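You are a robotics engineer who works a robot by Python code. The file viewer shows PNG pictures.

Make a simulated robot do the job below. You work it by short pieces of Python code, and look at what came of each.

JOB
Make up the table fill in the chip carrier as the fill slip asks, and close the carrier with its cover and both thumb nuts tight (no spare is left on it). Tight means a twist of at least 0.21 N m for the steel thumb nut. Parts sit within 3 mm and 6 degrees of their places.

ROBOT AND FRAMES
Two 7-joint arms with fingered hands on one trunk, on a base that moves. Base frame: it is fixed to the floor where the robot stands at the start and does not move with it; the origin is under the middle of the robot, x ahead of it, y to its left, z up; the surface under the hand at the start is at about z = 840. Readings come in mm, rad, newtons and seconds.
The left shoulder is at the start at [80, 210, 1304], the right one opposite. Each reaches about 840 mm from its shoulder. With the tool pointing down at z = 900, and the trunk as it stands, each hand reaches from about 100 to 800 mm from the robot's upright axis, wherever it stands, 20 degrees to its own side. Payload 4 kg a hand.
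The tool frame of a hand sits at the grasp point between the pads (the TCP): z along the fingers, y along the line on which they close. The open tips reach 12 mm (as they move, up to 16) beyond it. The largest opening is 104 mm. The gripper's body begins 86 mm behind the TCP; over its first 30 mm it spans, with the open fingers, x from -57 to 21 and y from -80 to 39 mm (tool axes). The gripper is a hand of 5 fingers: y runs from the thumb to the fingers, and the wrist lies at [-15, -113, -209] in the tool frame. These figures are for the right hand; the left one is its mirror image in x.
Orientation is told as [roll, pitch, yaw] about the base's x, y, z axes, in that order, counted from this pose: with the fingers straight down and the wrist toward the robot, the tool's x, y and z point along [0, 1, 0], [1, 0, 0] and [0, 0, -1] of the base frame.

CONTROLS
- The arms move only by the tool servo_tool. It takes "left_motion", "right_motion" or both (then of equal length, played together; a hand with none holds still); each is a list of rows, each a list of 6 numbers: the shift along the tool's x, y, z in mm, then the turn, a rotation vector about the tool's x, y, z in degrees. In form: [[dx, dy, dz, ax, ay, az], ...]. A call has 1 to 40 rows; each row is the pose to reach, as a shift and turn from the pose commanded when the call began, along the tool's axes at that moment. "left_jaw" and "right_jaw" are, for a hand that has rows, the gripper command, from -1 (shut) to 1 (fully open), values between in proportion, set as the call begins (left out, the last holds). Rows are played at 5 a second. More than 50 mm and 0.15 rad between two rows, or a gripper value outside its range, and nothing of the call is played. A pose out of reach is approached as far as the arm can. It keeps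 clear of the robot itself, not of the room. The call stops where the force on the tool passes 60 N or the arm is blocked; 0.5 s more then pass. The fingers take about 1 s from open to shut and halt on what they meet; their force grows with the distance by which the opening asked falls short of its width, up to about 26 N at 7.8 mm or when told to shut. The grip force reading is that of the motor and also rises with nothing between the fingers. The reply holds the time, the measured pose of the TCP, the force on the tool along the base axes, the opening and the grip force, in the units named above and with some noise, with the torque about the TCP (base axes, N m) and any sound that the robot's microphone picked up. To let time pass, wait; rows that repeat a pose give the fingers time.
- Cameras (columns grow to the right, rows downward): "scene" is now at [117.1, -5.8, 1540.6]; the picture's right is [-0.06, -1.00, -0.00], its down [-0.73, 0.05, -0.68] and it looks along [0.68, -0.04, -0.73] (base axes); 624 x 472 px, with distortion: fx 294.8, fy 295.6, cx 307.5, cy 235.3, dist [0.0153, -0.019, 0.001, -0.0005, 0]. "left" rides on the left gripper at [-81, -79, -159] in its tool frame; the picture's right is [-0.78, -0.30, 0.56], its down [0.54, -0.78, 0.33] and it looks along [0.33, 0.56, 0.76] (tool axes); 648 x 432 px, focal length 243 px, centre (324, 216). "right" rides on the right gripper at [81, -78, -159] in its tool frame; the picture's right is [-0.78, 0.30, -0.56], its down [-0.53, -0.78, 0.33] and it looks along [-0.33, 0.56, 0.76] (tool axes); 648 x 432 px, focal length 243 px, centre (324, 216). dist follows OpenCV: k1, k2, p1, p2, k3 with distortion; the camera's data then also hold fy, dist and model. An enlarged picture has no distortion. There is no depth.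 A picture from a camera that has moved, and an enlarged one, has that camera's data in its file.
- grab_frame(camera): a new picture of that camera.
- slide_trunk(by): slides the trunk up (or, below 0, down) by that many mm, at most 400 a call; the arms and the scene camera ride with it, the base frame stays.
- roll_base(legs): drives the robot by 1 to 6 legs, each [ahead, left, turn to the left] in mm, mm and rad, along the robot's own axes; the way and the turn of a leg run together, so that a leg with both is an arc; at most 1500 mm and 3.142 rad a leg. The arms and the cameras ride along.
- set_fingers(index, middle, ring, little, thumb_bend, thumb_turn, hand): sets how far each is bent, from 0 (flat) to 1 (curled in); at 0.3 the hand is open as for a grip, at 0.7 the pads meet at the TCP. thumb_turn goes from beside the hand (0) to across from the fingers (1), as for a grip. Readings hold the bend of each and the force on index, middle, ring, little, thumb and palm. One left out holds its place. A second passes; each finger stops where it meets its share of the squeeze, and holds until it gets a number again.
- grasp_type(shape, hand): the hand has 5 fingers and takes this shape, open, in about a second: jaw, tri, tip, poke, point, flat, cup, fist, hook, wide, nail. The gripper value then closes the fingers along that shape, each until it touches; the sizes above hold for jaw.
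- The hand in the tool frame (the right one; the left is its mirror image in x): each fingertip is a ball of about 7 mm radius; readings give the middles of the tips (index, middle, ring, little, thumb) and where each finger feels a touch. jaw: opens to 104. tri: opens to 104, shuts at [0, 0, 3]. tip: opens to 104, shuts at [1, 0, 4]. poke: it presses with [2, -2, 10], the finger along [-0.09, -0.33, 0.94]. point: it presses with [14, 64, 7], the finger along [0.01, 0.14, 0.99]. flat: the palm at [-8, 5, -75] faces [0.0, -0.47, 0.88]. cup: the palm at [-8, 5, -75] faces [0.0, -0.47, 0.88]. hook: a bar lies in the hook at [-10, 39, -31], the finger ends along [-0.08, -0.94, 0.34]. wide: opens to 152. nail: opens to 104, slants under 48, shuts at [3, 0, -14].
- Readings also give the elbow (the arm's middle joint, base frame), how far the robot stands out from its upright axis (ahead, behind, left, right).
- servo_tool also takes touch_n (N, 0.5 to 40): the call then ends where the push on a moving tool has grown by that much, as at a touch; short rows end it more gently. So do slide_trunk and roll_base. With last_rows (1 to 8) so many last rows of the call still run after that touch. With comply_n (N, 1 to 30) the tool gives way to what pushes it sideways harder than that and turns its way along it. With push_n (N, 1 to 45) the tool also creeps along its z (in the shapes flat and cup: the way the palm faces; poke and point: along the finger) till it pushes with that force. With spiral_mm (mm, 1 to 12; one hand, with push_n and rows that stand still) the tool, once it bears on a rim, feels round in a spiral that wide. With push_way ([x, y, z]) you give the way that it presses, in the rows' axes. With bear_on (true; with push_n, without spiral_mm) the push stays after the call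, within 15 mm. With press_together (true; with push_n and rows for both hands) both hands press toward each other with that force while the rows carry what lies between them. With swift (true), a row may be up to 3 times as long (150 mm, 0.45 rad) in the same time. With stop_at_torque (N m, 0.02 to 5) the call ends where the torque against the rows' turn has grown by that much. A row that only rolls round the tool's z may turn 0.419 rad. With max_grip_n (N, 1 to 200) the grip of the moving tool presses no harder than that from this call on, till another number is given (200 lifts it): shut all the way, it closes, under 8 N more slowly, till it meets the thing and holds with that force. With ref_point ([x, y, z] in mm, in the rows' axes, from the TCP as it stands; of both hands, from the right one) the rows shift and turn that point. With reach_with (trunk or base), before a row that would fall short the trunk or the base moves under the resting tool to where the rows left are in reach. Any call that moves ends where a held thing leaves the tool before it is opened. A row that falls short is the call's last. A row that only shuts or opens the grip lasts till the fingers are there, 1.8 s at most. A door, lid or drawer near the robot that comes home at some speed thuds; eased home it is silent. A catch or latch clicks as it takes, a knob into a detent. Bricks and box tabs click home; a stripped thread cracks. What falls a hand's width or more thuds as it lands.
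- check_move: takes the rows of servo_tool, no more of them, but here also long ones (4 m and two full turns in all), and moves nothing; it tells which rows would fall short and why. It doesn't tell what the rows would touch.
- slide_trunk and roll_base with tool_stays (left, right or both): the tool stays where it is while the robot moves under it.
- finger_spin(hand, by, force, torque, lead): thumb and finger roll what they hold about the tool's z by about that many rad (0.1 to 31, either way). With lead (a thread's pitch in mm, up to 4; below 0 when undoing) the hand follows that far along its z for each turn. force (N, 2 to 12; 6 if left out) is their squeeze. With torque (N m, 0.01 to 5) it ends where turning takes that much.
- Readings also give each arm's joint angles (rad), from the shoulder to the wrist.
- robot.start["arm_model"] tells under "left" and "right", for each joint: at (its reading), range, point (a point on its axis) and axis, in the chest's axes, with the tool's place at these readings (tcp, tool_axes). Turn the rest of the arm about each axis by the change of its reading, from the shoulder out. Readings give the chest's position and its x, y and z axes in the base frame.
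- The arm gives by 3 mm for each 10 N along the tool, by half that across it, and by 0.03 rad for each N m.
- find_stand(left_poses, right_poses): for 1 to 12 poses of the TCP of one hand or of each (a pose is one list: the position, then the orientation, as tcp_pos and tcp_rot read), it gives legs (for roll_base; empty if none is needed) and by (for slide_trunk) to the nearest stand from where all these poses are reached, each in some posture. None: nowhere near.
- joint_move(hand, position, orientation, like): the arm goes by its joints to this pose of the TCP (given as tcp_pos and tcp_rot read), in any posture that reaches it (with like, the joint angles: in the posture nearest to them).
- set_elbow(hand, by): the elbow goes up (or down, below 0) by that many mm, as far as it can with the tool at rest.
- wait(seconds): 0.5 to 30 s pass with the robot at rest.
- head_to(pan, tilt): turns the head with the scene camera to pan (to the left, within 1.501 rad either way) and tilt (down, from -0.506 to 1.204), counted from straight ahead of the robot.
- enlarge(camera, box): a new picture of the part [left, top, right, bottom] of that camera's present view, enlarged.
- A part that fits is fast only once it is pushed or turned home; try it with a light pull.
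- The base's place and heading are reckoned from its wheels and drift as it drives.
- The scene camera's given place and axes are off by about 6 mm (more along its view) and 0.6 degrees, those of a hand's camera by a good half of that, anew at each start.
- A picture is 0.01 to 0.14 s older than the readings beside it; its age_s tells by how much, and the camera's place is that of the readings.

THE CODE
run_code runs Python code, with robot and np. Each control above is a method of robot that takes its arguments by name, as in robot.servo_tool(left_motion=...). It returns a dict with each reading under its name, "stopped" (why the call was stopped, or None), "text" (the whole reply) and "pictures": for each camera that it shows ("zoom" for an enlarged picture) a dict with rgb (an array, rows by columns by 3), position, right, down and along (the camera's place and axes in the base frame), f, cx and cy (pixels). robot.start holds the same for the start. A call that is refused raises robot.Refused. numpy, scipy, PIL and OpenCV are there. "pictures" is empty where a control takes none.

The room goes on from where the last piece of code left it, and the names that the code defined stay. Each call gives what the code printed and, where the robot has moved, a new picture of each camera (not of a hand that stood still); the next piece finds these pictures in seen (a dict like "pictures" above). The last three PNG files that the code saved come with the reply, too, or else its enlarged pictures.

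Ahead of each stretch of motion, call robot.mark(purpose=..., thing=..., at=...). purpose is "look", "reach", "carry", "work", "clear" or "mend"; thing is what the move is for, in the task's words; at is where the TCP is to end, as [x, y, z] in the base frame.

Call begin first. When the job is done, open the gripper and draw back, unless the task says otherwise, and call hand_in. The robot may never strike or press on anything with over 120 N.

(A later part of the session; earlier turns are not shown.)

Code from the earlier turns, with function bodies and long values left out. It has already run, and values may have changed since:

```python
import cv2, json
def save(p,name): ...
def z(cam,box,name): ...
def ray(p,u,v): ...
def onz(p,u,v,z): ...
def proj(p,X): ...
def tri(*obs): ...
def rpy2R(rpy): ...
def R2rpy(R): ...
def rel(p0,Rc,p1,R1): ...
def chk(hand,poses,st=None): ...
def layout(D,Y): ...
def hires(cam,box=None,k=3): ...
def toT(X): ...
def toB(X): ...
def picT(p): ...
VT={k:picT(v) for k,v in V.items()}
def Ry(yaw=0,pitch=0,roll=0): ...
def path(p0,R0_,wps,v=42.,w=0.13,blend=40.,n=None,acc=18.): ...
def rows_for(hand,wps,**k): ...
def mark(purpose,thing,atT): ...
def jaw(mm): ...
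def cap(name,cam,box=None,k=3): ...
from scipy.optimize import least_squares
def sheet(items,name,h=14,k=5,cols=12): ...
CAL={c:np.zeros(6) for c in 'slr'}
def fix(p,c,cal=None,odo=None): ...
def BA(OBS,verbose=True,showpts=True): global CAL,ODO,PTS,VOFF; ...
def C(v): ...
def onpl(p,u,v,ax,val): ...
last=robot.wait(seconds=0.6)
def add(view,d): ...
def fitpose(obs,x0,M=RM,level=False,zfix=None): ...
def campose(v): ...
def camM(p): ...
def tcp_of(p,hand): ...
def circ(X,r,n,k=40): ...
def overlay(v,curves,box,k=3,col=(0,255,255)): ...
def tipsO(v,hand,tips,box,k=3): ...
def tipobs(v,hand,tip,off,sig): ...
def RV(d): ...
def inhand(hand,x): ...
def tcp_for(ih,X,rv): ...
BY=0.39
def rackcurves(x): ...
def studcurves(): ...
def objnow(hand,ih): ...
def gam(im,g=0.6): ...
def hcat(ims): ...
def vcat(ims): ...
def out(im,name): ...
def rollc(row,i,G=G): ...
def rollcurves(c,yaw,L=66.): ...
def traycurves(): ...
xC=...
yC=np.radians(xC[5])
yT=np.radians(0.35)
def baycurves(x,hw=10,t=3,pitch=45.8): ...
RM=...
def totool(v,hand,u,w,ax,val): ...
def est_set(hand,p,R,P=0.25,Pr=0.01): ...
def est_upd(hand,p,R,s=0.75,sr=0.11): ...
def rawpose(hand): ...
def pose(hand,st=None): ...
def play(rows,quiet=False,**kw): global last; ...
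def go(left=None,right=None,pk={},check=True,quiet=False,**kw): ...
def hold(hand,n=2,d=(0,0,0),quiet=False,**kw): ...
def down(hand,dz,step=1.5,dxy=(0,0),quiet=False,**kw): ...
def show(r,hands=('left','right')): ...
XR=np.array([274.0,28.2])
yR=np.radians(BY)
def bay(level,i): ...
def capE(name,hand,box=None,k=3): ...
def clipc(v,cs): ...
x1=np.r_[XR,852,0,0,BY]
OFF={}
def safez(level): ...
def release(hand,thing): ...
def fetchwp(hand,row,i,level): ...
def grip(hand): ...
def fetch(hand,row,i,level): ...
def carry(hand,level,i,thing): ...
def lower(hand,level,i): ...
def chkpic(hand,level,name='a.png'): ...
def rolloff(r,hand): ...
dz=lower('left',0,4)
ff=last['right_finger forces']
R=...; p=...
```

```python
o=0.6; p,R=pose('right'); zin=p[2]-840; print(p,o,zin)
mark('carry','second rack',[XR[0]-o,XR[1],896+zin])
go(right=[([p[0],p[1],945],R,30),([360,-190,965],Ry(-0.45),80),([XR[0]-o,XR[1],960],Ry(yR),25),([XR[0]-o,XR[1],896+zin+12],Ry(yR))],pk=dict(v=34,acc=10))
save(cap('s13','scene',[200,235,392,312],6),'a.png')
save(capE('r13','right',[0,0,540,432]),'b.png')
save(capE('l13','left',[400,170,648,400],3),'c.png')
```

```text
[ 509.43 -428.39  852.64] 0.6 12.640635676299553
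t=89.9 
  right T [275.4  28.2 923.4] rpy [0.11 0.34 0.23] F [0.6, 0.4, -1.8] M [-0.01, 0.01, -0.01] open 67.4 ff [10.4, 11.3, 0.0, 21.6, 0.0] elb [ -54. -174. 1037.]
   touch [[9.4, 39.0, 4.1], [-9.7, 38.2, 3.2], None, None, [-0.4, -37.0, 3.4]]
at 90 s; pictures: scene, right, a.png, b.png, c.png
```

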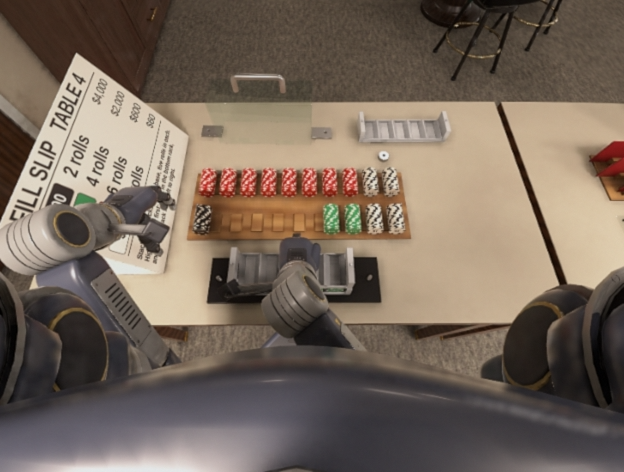

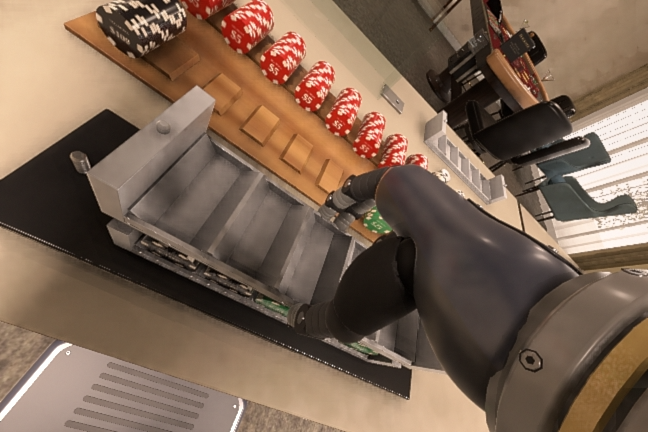

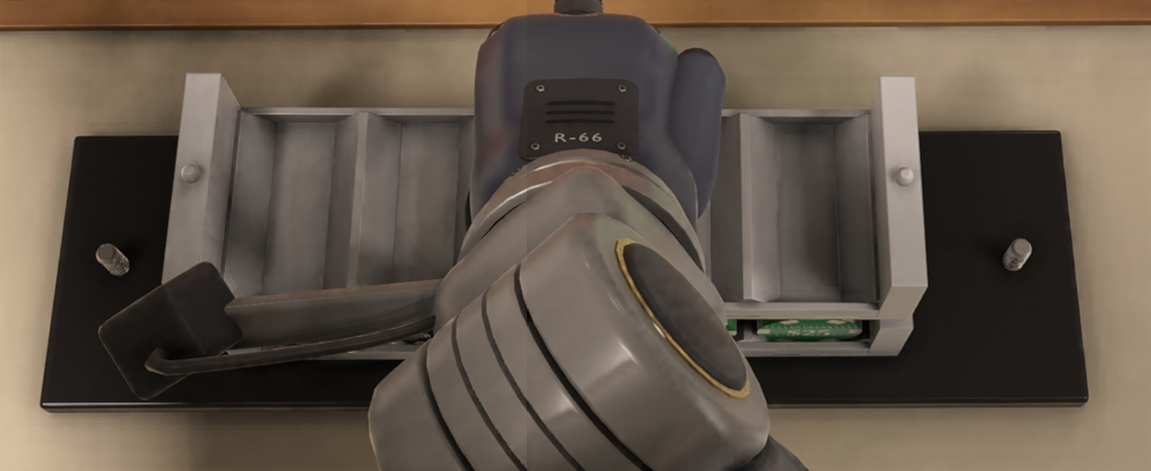

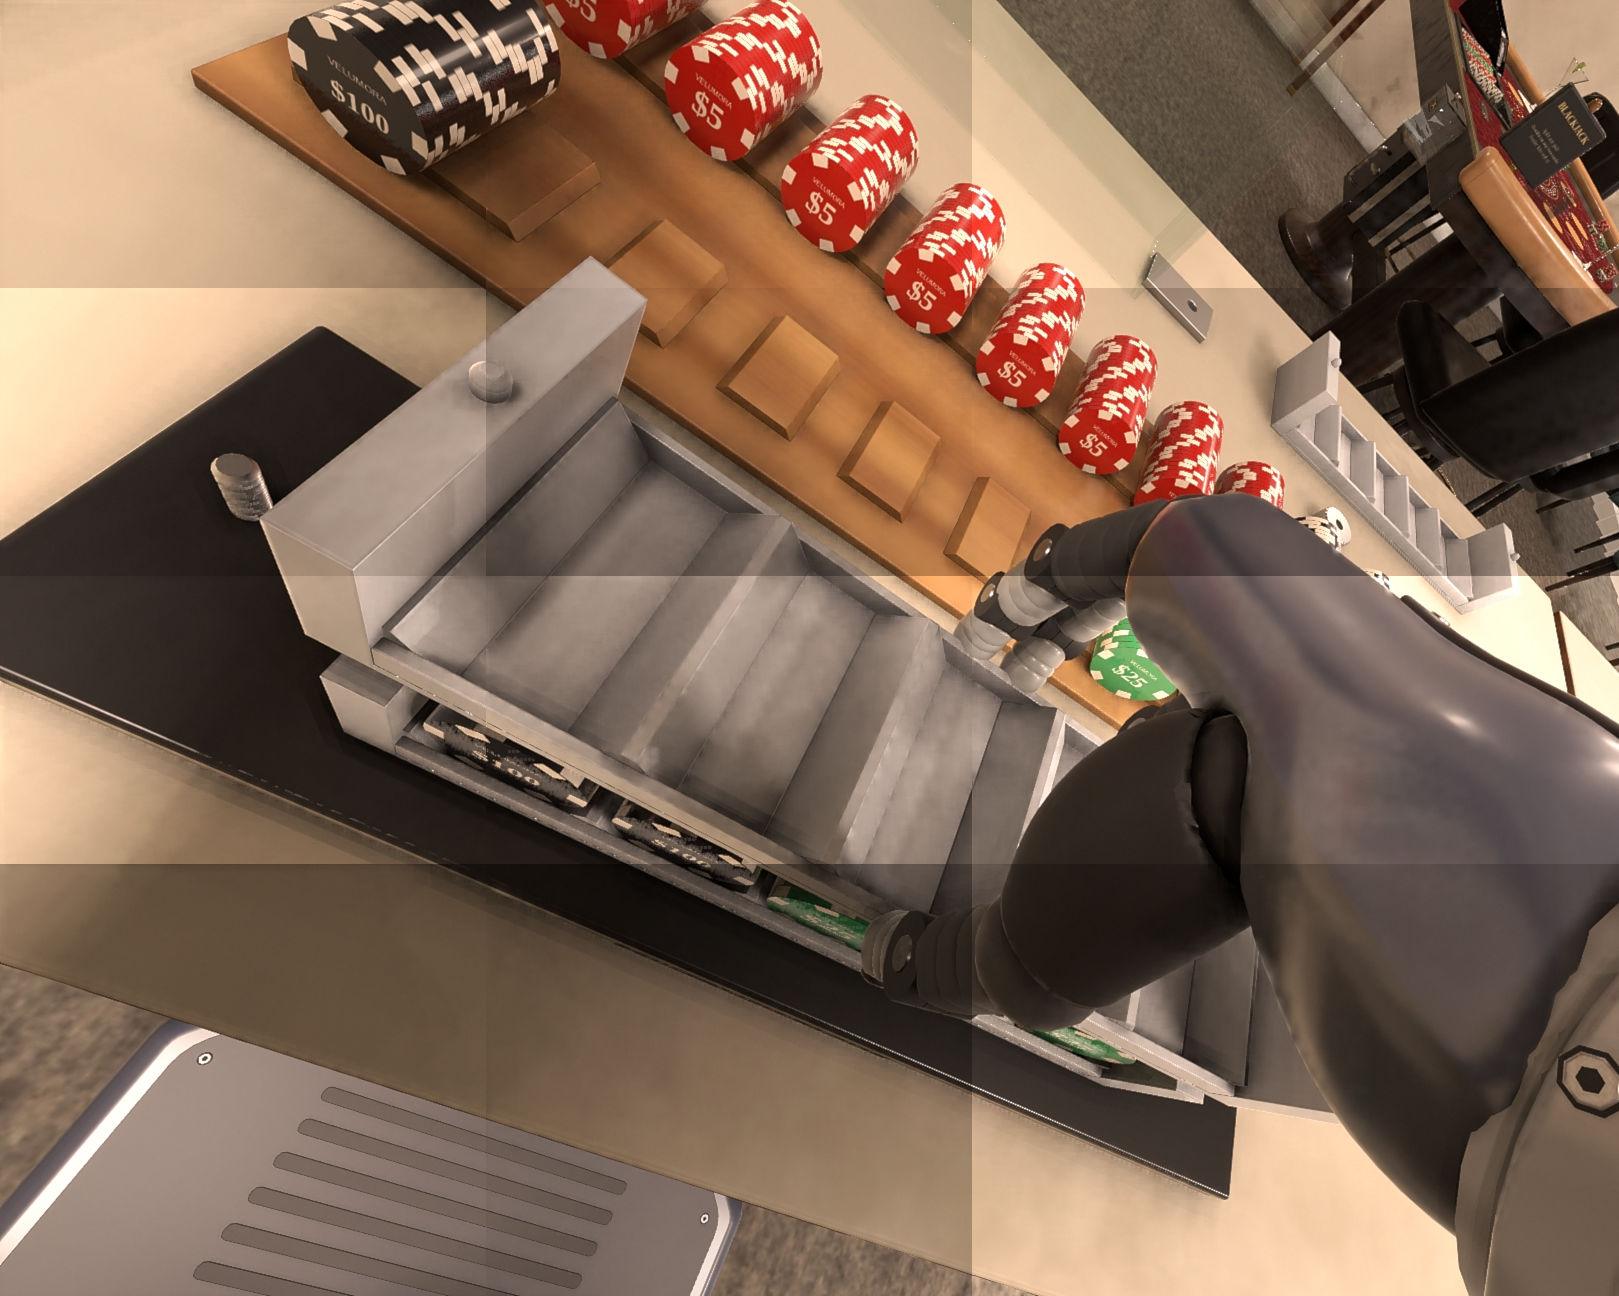

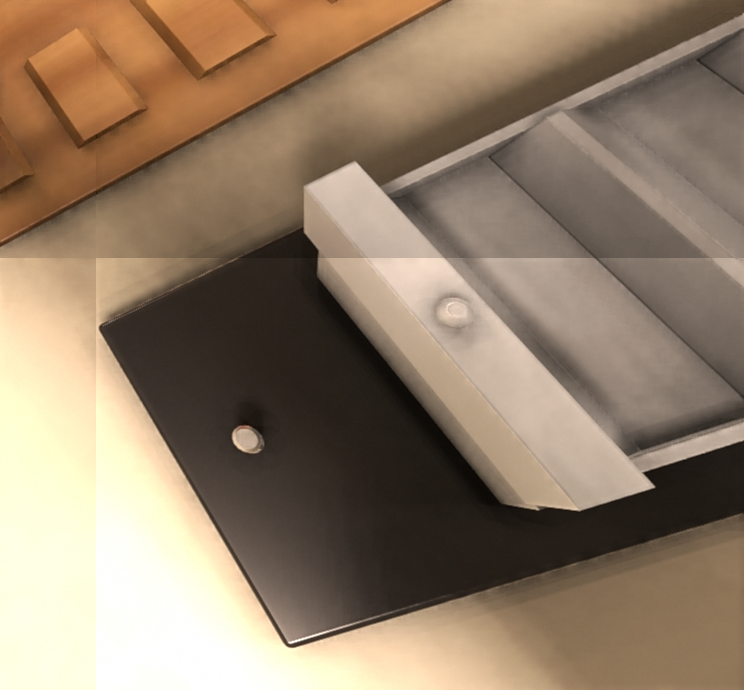

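```python
def resect(v,d,st=0.7,sr=2.0,extra={}):
    P={**PTS,**extra}; X=np.array([P[n] for n in d]); uv=np.array(list(d.values()),float)
    def f(x):
        c=fix(VT[v],v[0],{v[0]:CAL[v[0]]+x}); return np.r_[((proj(c,X)-uv)/1.0).ravel(),x[:3]/st,x[3:]/sr]
    s=least_squares(f,np.zeros(6),loss='soft_l1',f_scale=1.5); VOFF[v]=s.x
    print(v,'off',s.x.round(2),'res',s.fun[:-6].round(1))
def rackpts(x,pre): return {pre+n:RV(x[3:])@np.array(p)+x[:3] for n,p in RM.items()}
E1=rackpts(x1,'1')
resect('r13',{'stL':(234,466),'bFL':(320,326),'bNR':(1229,1196),'trNL':(191,71),'tabR':(1192,305),'1NL':(320,677),'1NLb':(346,732),'1NL2':(385,707)},extra=E1)
resect('l13',{'stL':(245,438),'bFL':(100,326),'bNL':(290,645),'1FLb':(318,279),'1NLb':(501,504),'1NL':(540,510)},extra=E1)
resect('s13',{'stL':(107,252),'stR':(1021,247),'bFL':(76,137),'bFR':(1060,131),'bNR':(1087,401),'bNL':(41,405),'1NR':(913,327),'1NRb':(897,356)},extra=E1)
ob=dict(s13=dict(FL=(187,73),FL2=(221,73),FR2=(879,76),FR=(915,77),NR2=(890,286),NR=(928,287),NRb=(908,320),NR2b=(877,319)),
 r13=dict(FL=(590,256),FL2=(647,299),NL=(259,516),NL2=(352,570),NLb=(306,634),NL2b=(374,666)),
 l13=dict(FL=(304,186),FL2=(355,162),NL=(580,510),NL2=(655,488),FLb=(304,230)))
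xr=fitpose(ob,[274,28,908,0,0,0],M=RM); print(pose('right')[0])
```

```text
r13 off [-0.89 -1.7   0.13 -1.93  2.77  2.22] res [-1.5  0.7  0.7  1.   0.6 -0.8  2.7 -0.2  0.3  0.2  0.  -0.8 -2.3 -1.2
 -0.1  0.5]
l13 off [-0.1   2.01  0.64 -2.39 -0.97 -0.62] res [ 3.1  1.7  1.2  0.2  0.9  0.4 -1.6 -4.1 -0.2 -0.7 -2.8  0.7]
s13 off [-0.17  0.2   0.63  0.06 -0.24 -1.11] res [-1.6  0.6  0.2  0.8  0.9 -0.2 -0.7  0.1  0.9 -2.1  1.5 -0.3 -0.6  1.7
 -0.6 -0.7]
   s13 {'FL': (-0.9, -0.1), 'FL2': (-0.5, 0.1), 'FR2': (1.3, 0.2), 'FR': (-0.2, -0.6), 'NR2': (1.6, 0.8), 'NR': (-0.2, -0.1), 'NRb': (1.6, -0.3), 'NR2b': (-1.3, 0.6)}
   r13 {'FL': (0.9, -0.8), 'FL2': (1.5, -0.2), 'NL': (0.7, 1.9), 'NL2': (1.9, -0.6), 'NLb': (-1.3, -0.9), 'NL2b': (0.3, 2.5)}
   l13 {'FL': (-1.6, 0.6), 'FL2': (-1.1, -0.6), 'NL': (-1.5, 3.4), 'NL2': (-0.1, 2.2), 'FLb': (0.4, 1.5)}
pose [275.31  30.71 909.42  -0.04   0.59  -0.23] ± [0.15 0.1  0.34 0.15 0.17 0.05]
[273.98  28.71 921.32]
at 90 s; pictures: none, as the robot has not moved
```

```python
ih=inhand('right',xr); print(ih[0])
tg=tcp_for(ih,[273.8,28.1,903],[0,0,BY]); tg2=tcp_for(ih,[273.8,28.1,893],[0,0,BY])
mark('carry','second rack',tcp_for(ih,[273.8,28.1,896],[0,0,BY])[0])
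P0=pose('right')
seq=path(*P0,[tg],v=3,acc=3,w=0.01)+[(tg[0]+(tg2[0]-tg[0])*k/7,tg[1]) for k in range(1,8)]
play({'right':[[float(x) for x in rel(*P0,p,R)] for p,R in seq]},touch_n=6)
print(objnow('right',ih))
```

```text
[ 1.97  1.39 11.9 ]
t=92.8 STOP: stopped in row 11 (right hand): the force on the tool changed by as much as was asked; the commanded pose now 
  right T [273.   24.9 911.1] rpy [-0.   -0.23  0.69] F [0.3, 1.3, 0.6] M [0.02, -0.01, 0.04] open 67.4 ff [10.4, 11.2, 0.1, 21.6, 0.1] elb [ -61. -183. 1037.]
   touch [[8.8, 37.9, 3.7], [-8.6, 37.4, 4.3], None, None, [0.4, -37.0, 2.6]]
[274.14  27.65 898.43  -0.09   0.06   0.23]
at 93 s; pictures: scene, right
```

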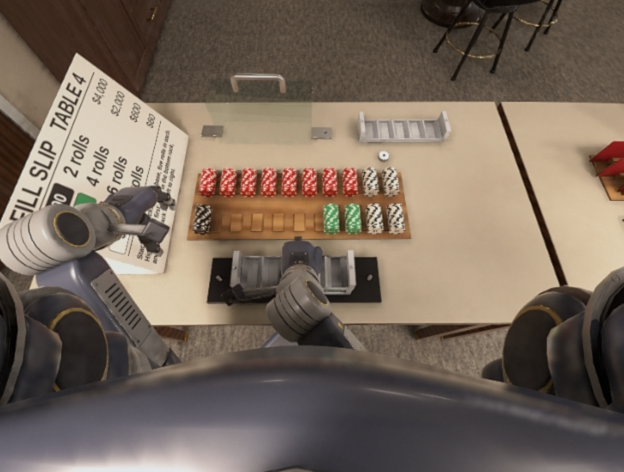

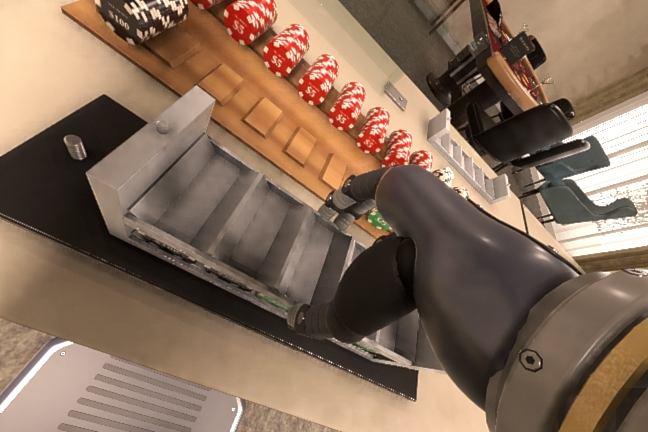

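```python
def zoomg(cam,box,g=0.6,k=1.5):
    p=robot.enlarge(camera=cam,box=box)['pictures']['zoom']; return cv2.resize(gam(np.asarray(p['rgb']),g),None,fx=k,fy=k,interpolation=cv2.INTER_CUBIC)
out(vcat([hcat([zoomg('right',[70,190,178,262]),zoomg('right',[340,320,448,392])]),hcat([zoomg('scene',[290,240,394,318]),zoomg('left',[480,220,630,350])])]),'a.png')
```

```text
at 93 s; pictures: a.png
```

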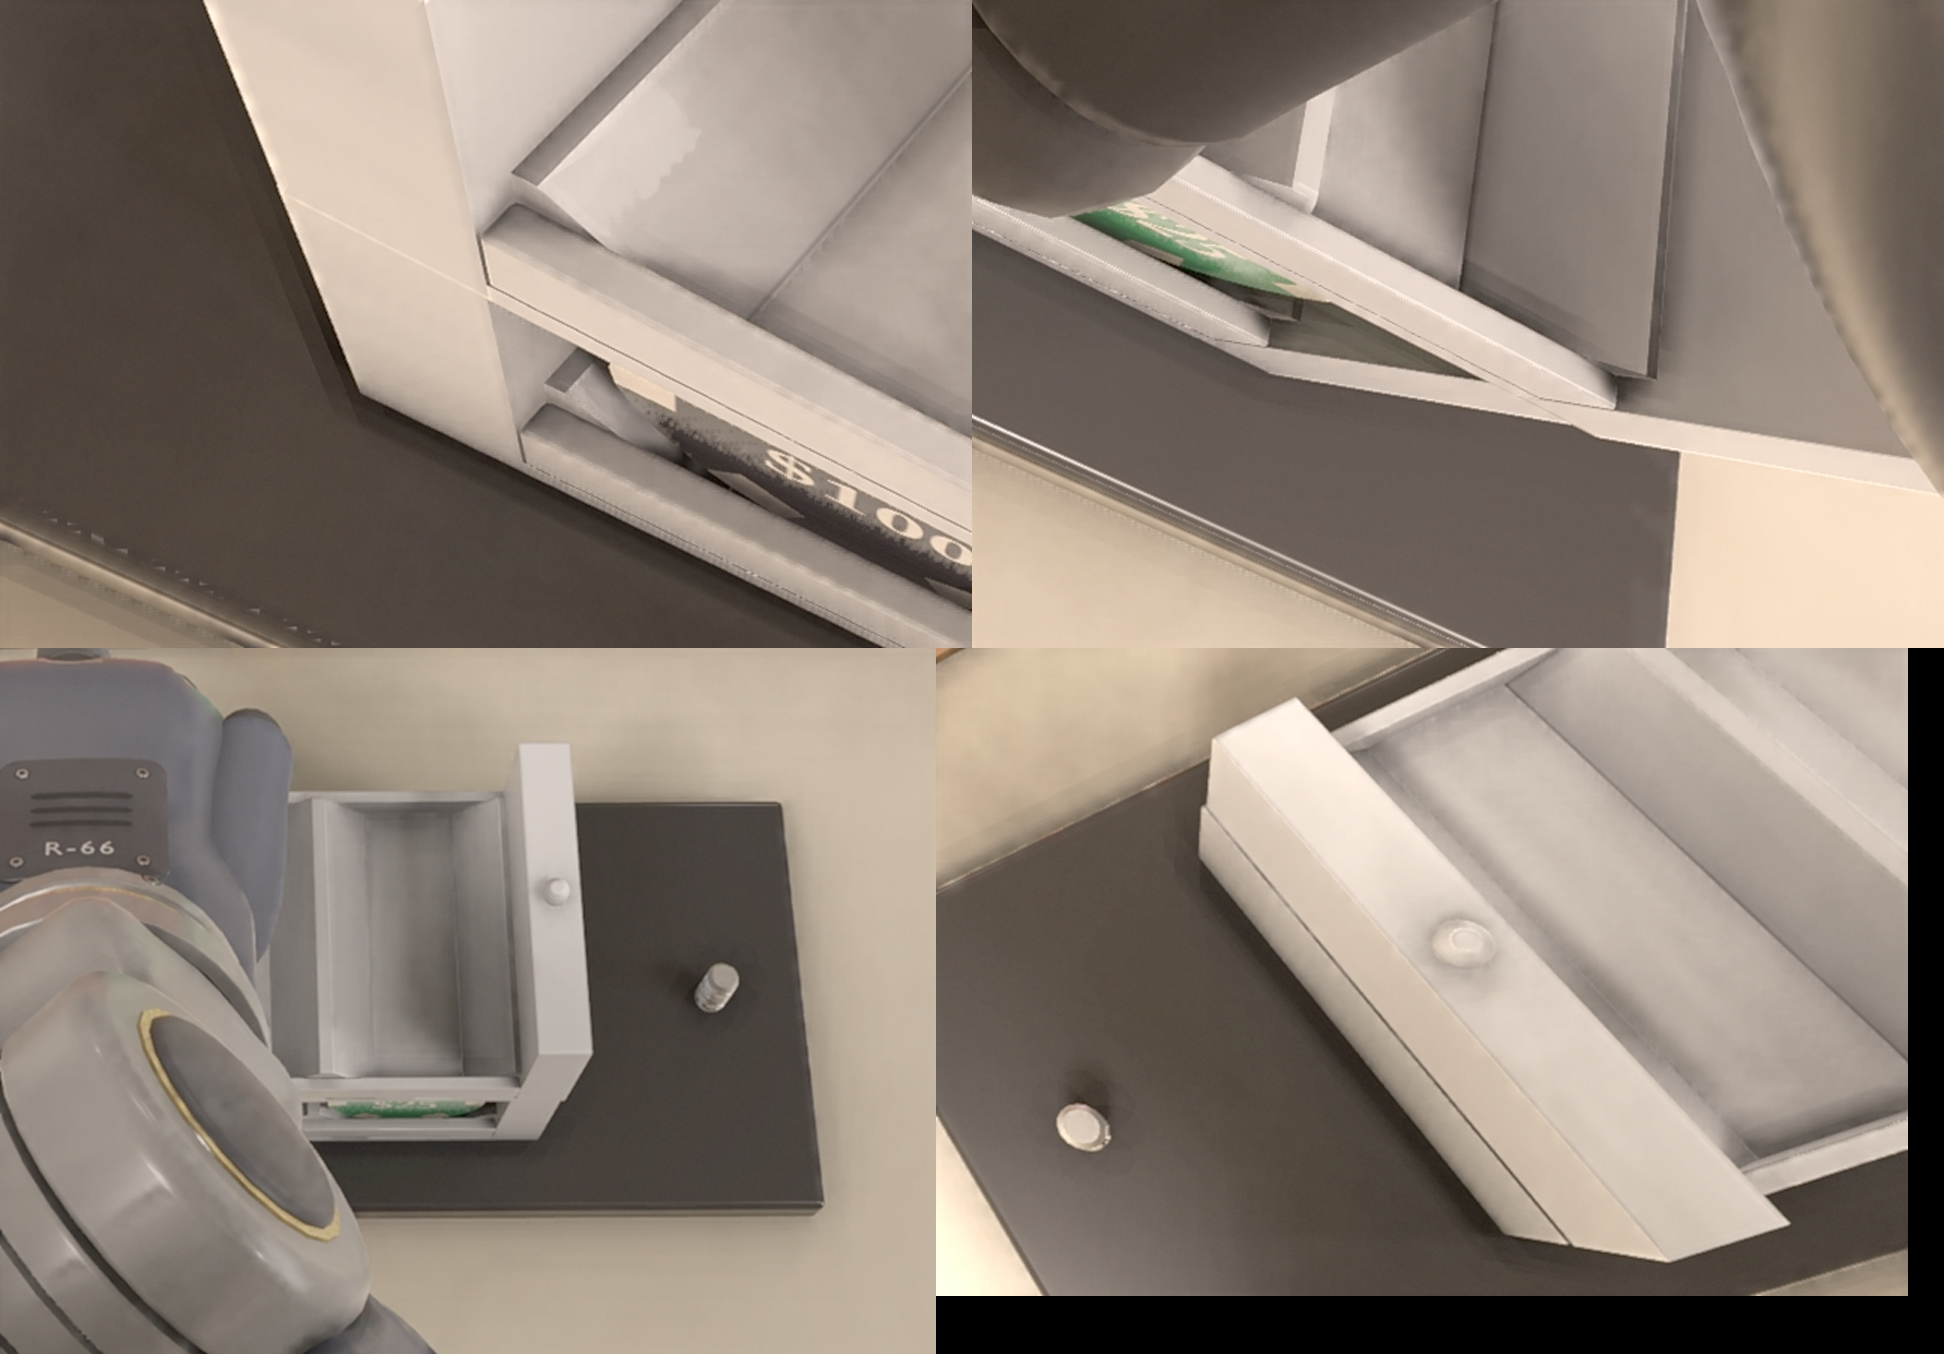

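```python
mark('work','second rack',pose('right')[0])
hold('right',5,push_n=12,comply_n=2)
print(objnow('right',ih))
capE('r14','right',[60,140,180,290],6)
save(VT['r14'],'a.png')
```

```text
t=93.9 
  right T [272.8  25.6 909.8] rpy [ 0.23 -0.63  0.63] F [0.6, 1.1, 9.9] M [-0.02, 0.06, -0.02] open 67.2 ff [10.4, 11.5, 0.0, 21.4, 0.1] elb [ -62. -185. 1038.]
   touch [[9.6, 37.1, 4.1], [-8.8, 37.4, 4.0], None, None, [-0.4, -37.1, 2.7]]
  > right_mean force: [-0.07, 0.48, 7.61]
[274.25  27.52 897.04   0.07  -0.14   0.15]
at 94 s; pictures: scene, a.png
```

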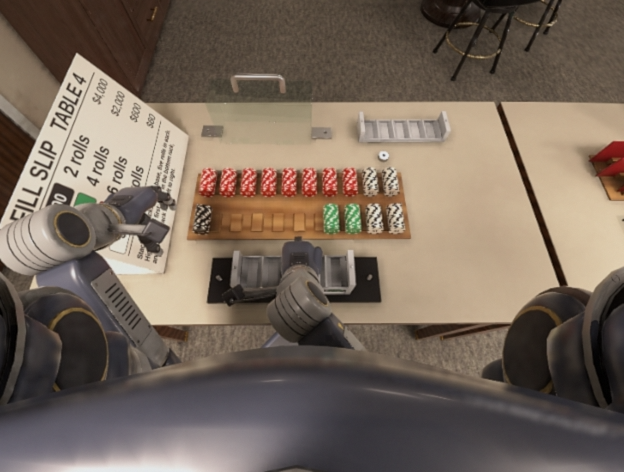

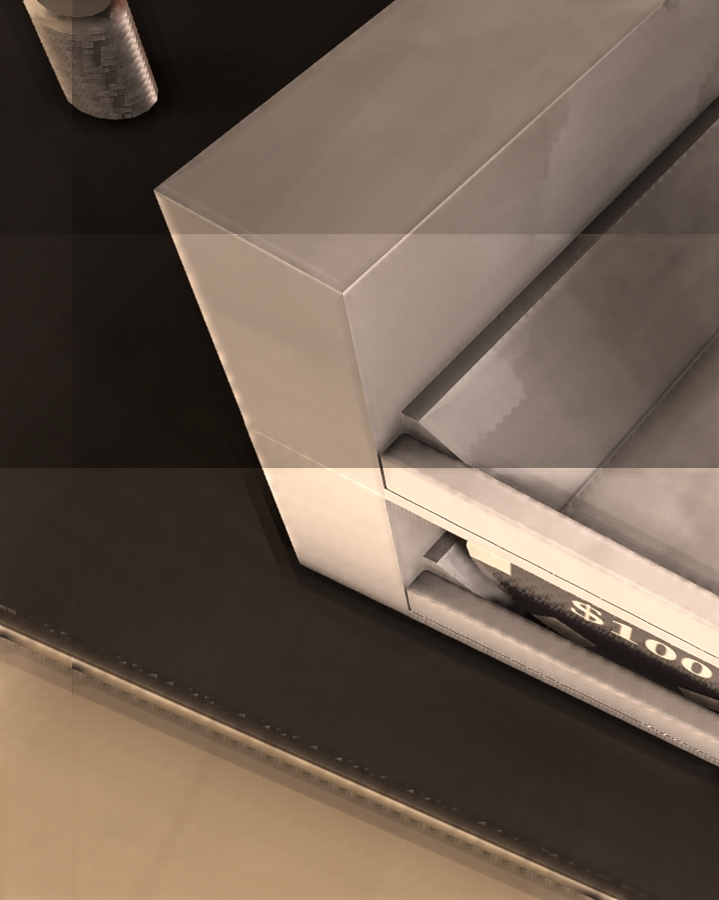

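```python
LP=44.5; RH=44.5
def bay(level,i): return np.r_[XR,852+LP*level+22.5]+RV([0,0,BY])@np.array([0,(2-i)*46.0,0])
XR=np.array([274.0,27.8])
p,R=pose('right'); mark('clear','second rack',p)
hold('right',3,(0,0,-2.5),right_jaw=jaw(90),quiet=True)
p,R=pose('right'); c=rollc(0,6)
mark('reach','$25 roll',[c[0]-1,c[1],869.5])
go(right=[([p[0],p[1],990],R,25),([430,-260,1000],Ry(-0.1),100),([610,-390,990],Ry(-0.15))],left=[([400,200,995],Ry(0),60),([c[0]-1,c[1],965],Ry(yT),35),([c[0]-1,c[1],869.5],Ry(yT))],pk=dict(v=38,acc=11))
grip('left'); OFF['left'][0]+=0.4
carry('left',1,0,'$25 roll')
def chkpic(hand,level,name='a.png'):
    v=hand[0]+'tmp'; capE(v,hand,[260,150,540,400] if hand=='left' else [108,150,388,400],3)
    x=np.r_[XR,852+LP*level,0,0,BY]; p,R=pose(hand)
    cu=rackcurves(x)[:4]+baycurves(x,12.5,3,46)[:4]+rollcurves(p+R@np.array([0,np.mean(OFF[hand]),4.3]),BY,66.5)
    out(overlay(v,clipc(v,cu),[0,0,840,750],1.5),name)
chkpic('left',1)
```

```text
t=100.0 
  left T [420.3 -62.5 869.9] rpy [-0.23  0.    0.29] F [0.2, -0.5, 0.9] M [0.02, 0.01, 0.02] open 82.2 ff [0.1, 0.0, 0.0, 0.1, 0.1] elb [ 135.  190. 1009.]
  right T [ 612.1 -390.5  988.2] rpy [ 0.23  0.06 -8.19] F [0.1, -0.2, -0.6] M [0.02, -0.05, 0.01] open 90.6 ff [0.0, 0.1, 0.1, 0.0, 0.0] elb [ 215. -370. 1086.]
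grip [421.4 -62.2 869.4] off 0.2 len 66.0 ff [8.3, 6.4, 0.1, 0.0, 14.8, 0.0]
hover [272.8 119.7 937.8] off [0.6 0.2] roll-bay [-0.1 -0.  14.5] F [0.3, 0.4, -1.9] elb [ -91.  284. 1070.]
at 105 s; pictures: scene, right, left, a.png
```

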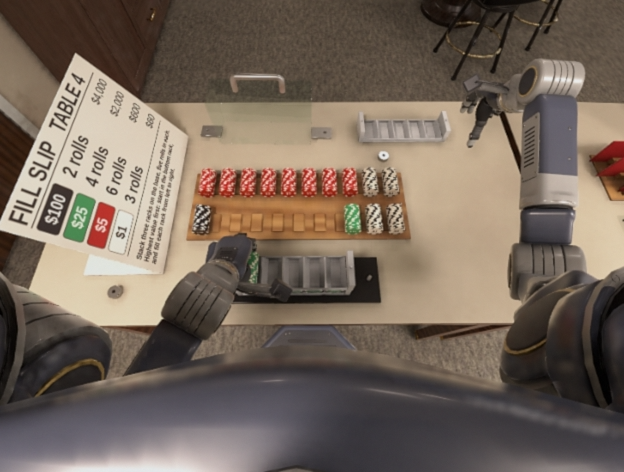

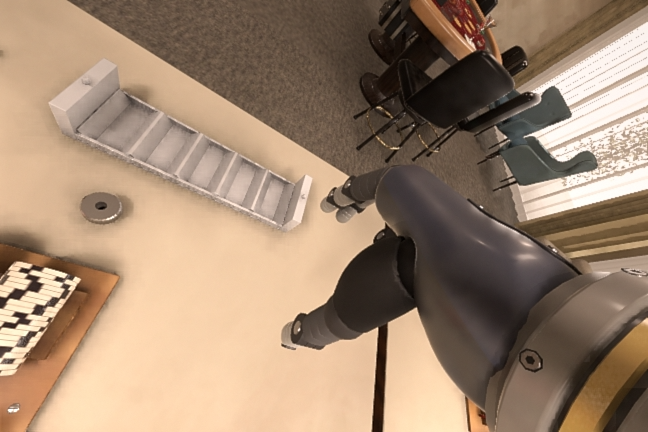

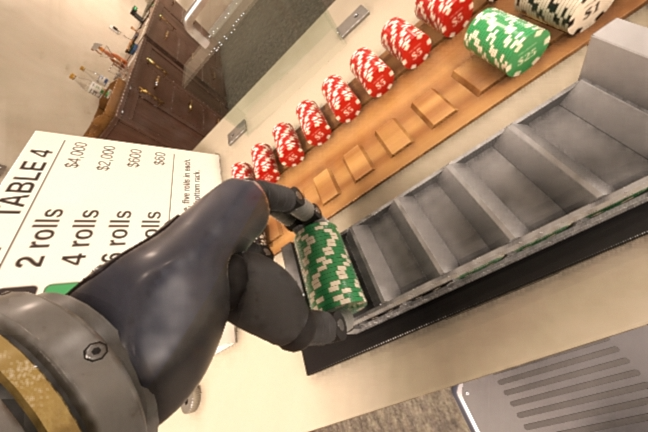

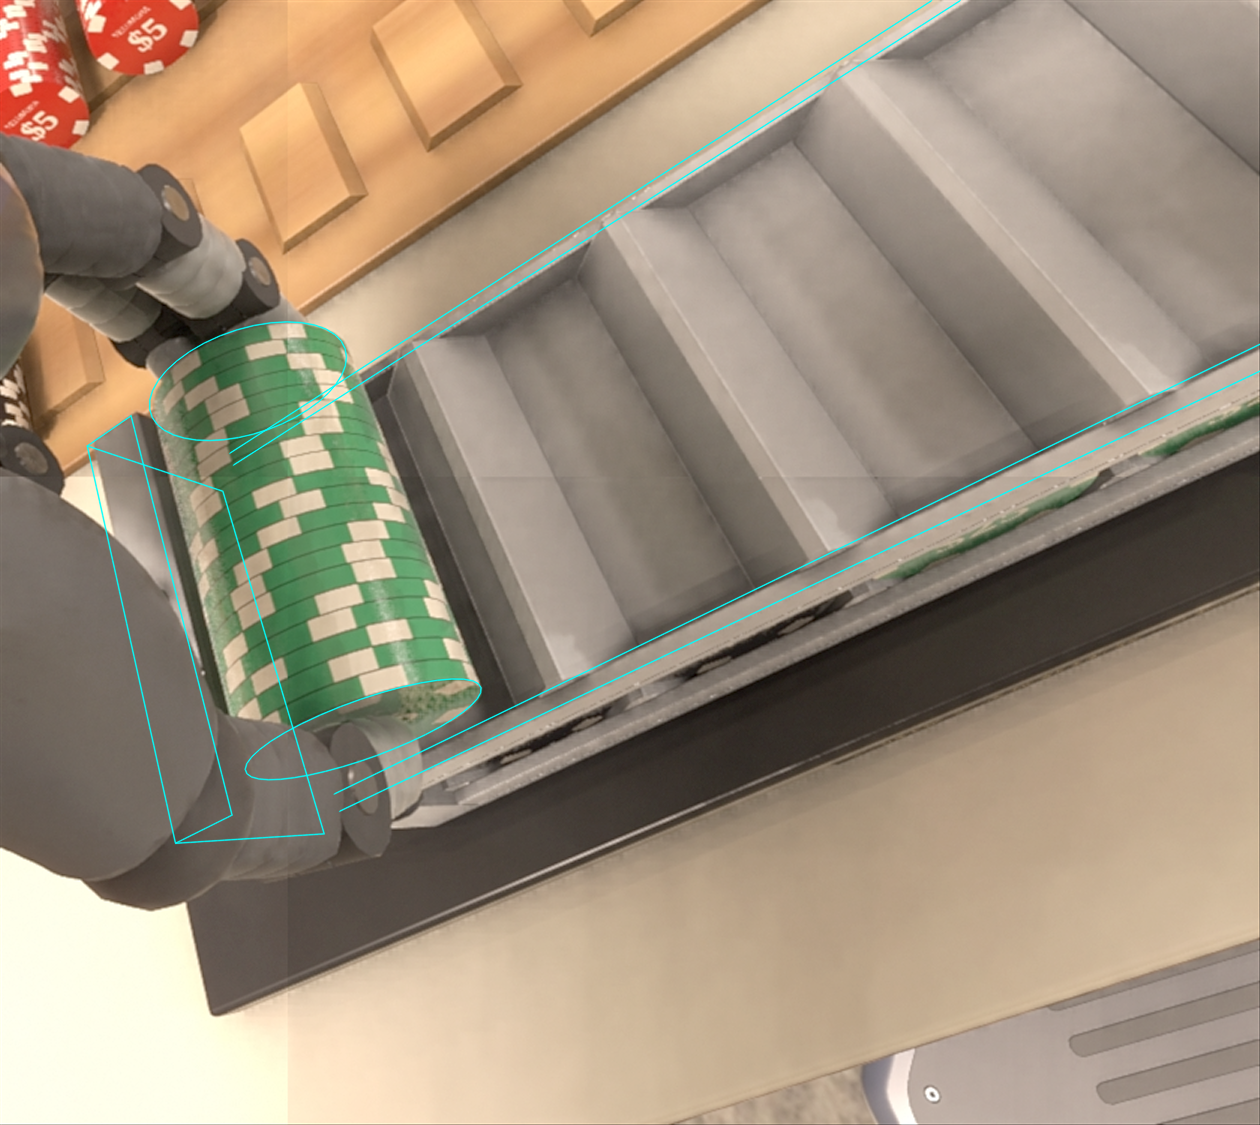

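```python
dz=lower('left',1,0)
if dz<2.5:
    release('left','$25 roll'); fetch('left',1,2,1); print(toT(last['left_elbow'])); OFF['left'][0]+=0.3; carry('left',1,1,'$5 roll'); chkpic('left',1)
```

```text
down [273.1 119.4 924. ] above seat 0.5 F [-0.3, 0.3, -1.1] stop
grip [530.5 154.9 868.8] off -0.9 len 66.2 ff [7.0, 7.9, 0.0, 0.0, 14.9, 0.1]
[ 123.31  202.57 1005.  ]
hover [274.4  73.5 936.3] off [-0.6 -0.8] roll-bay [-0.1 -0.3 13. ] F [0.7, -0.7, -2.0] elb [ -43.  285. 1046.]
at 117 s; pictures: scene, left, a.png
```

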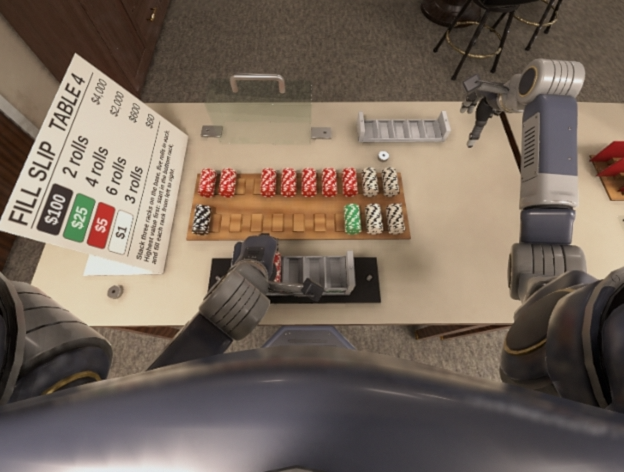

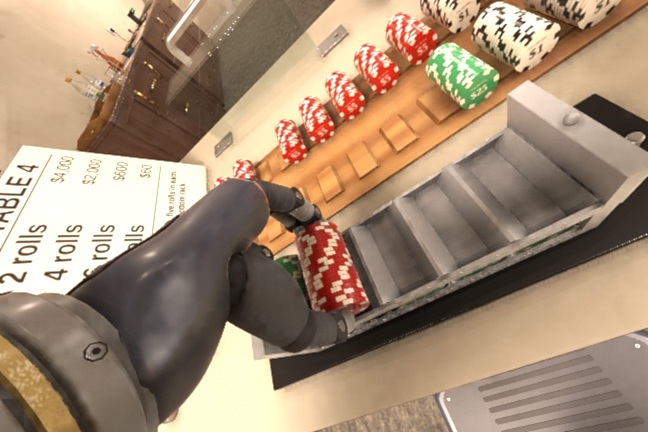

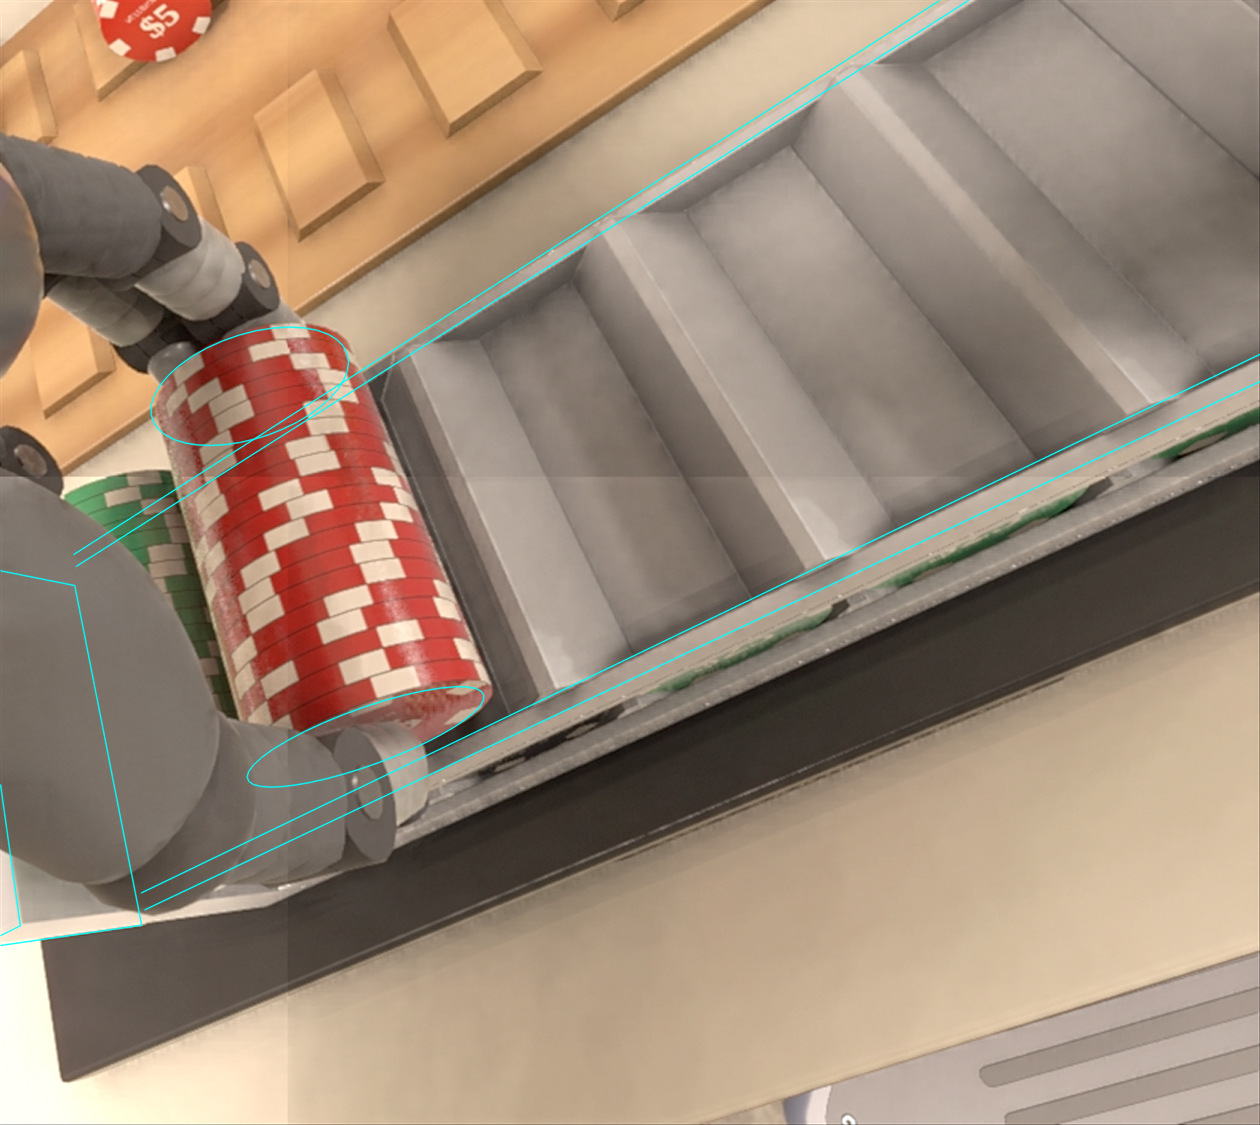

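```python
OFF['left']=[-0.4]
dz=lower('left',1,1)
if dz<2.5:
    release('left','$5 roll'); fetch('left',1,3,1); print(toT(last['left_elbow'])); OFF['left'][0]+=0.4; carry('left',1,2,'$5 roll'); chkpic('left',1)
```

```text
down [274.4  74.2 922.5] above seat -0.3 F [-0.5, 0.1, -1.0] stop
grip [530.5 101.5 870. ] off -0.1 len 66.7 ff [7.3, 8.4, 0.0, 0.0, 15.2, 0.0]
[ 132.19  194.04 1005.9 ]
hover [273.5  27.7 936.7] off [ 0.3 -0.1] roll-bay [-0.4 -0.1 13.4] F [0.3, 0.6, -2.1] elb [  14.  270. 1016.]
at 129 s; pictures: scene, left, a.png
```

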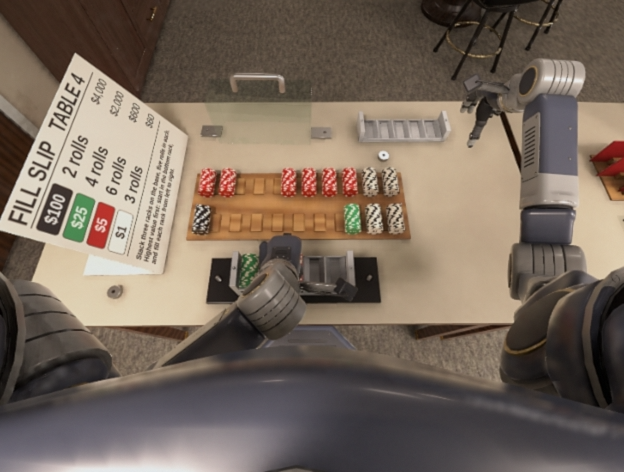

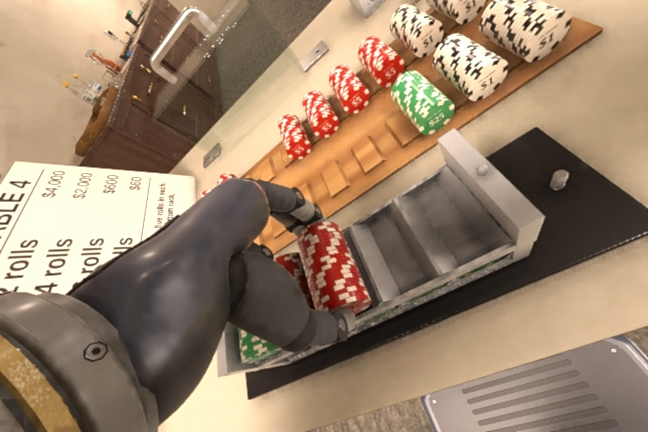

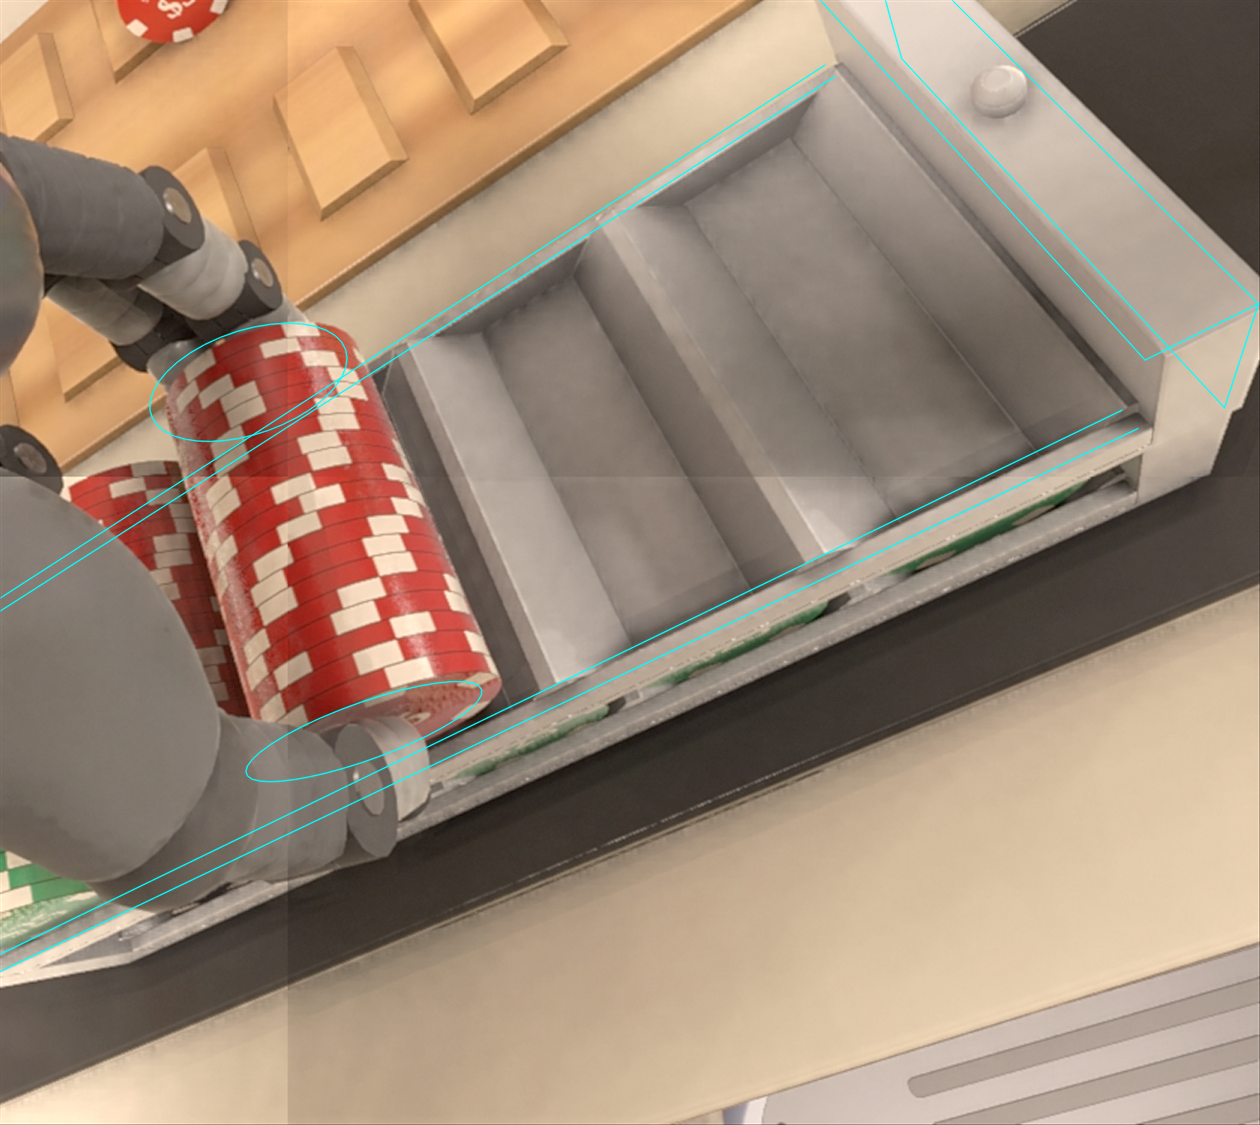

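```python
dz=lower('left',1,2)
if dz<2.5:
    release('left','$5 roll'); fetch('left',1,4,1); print(toT(last['left_elbow'])); OFF['left'][0]+=0.4; carry('left',1,3,'$5 roll'); chkpic('left',1)
```

```text
down [274.6  27.7 924.6] above seat 0.6 F [0.4, 0.5, -1.0] stop
grip [530.7  47.3 869.3] off 0.0 len 66.4 ff [8.2, 6.9, 0.0, 0.0, 14.7, 0.1]
[ 147.94  187.77 1012.4 ]
hover [274.  -17.7 937.6] off [0.4 0.1] roll-bay [-0.1  0.5 14.3] F [-0.2, -0.6, -1.8] elb [  56.  241. 1004.]
at 140 s; pictures: scene, left, a.png
```

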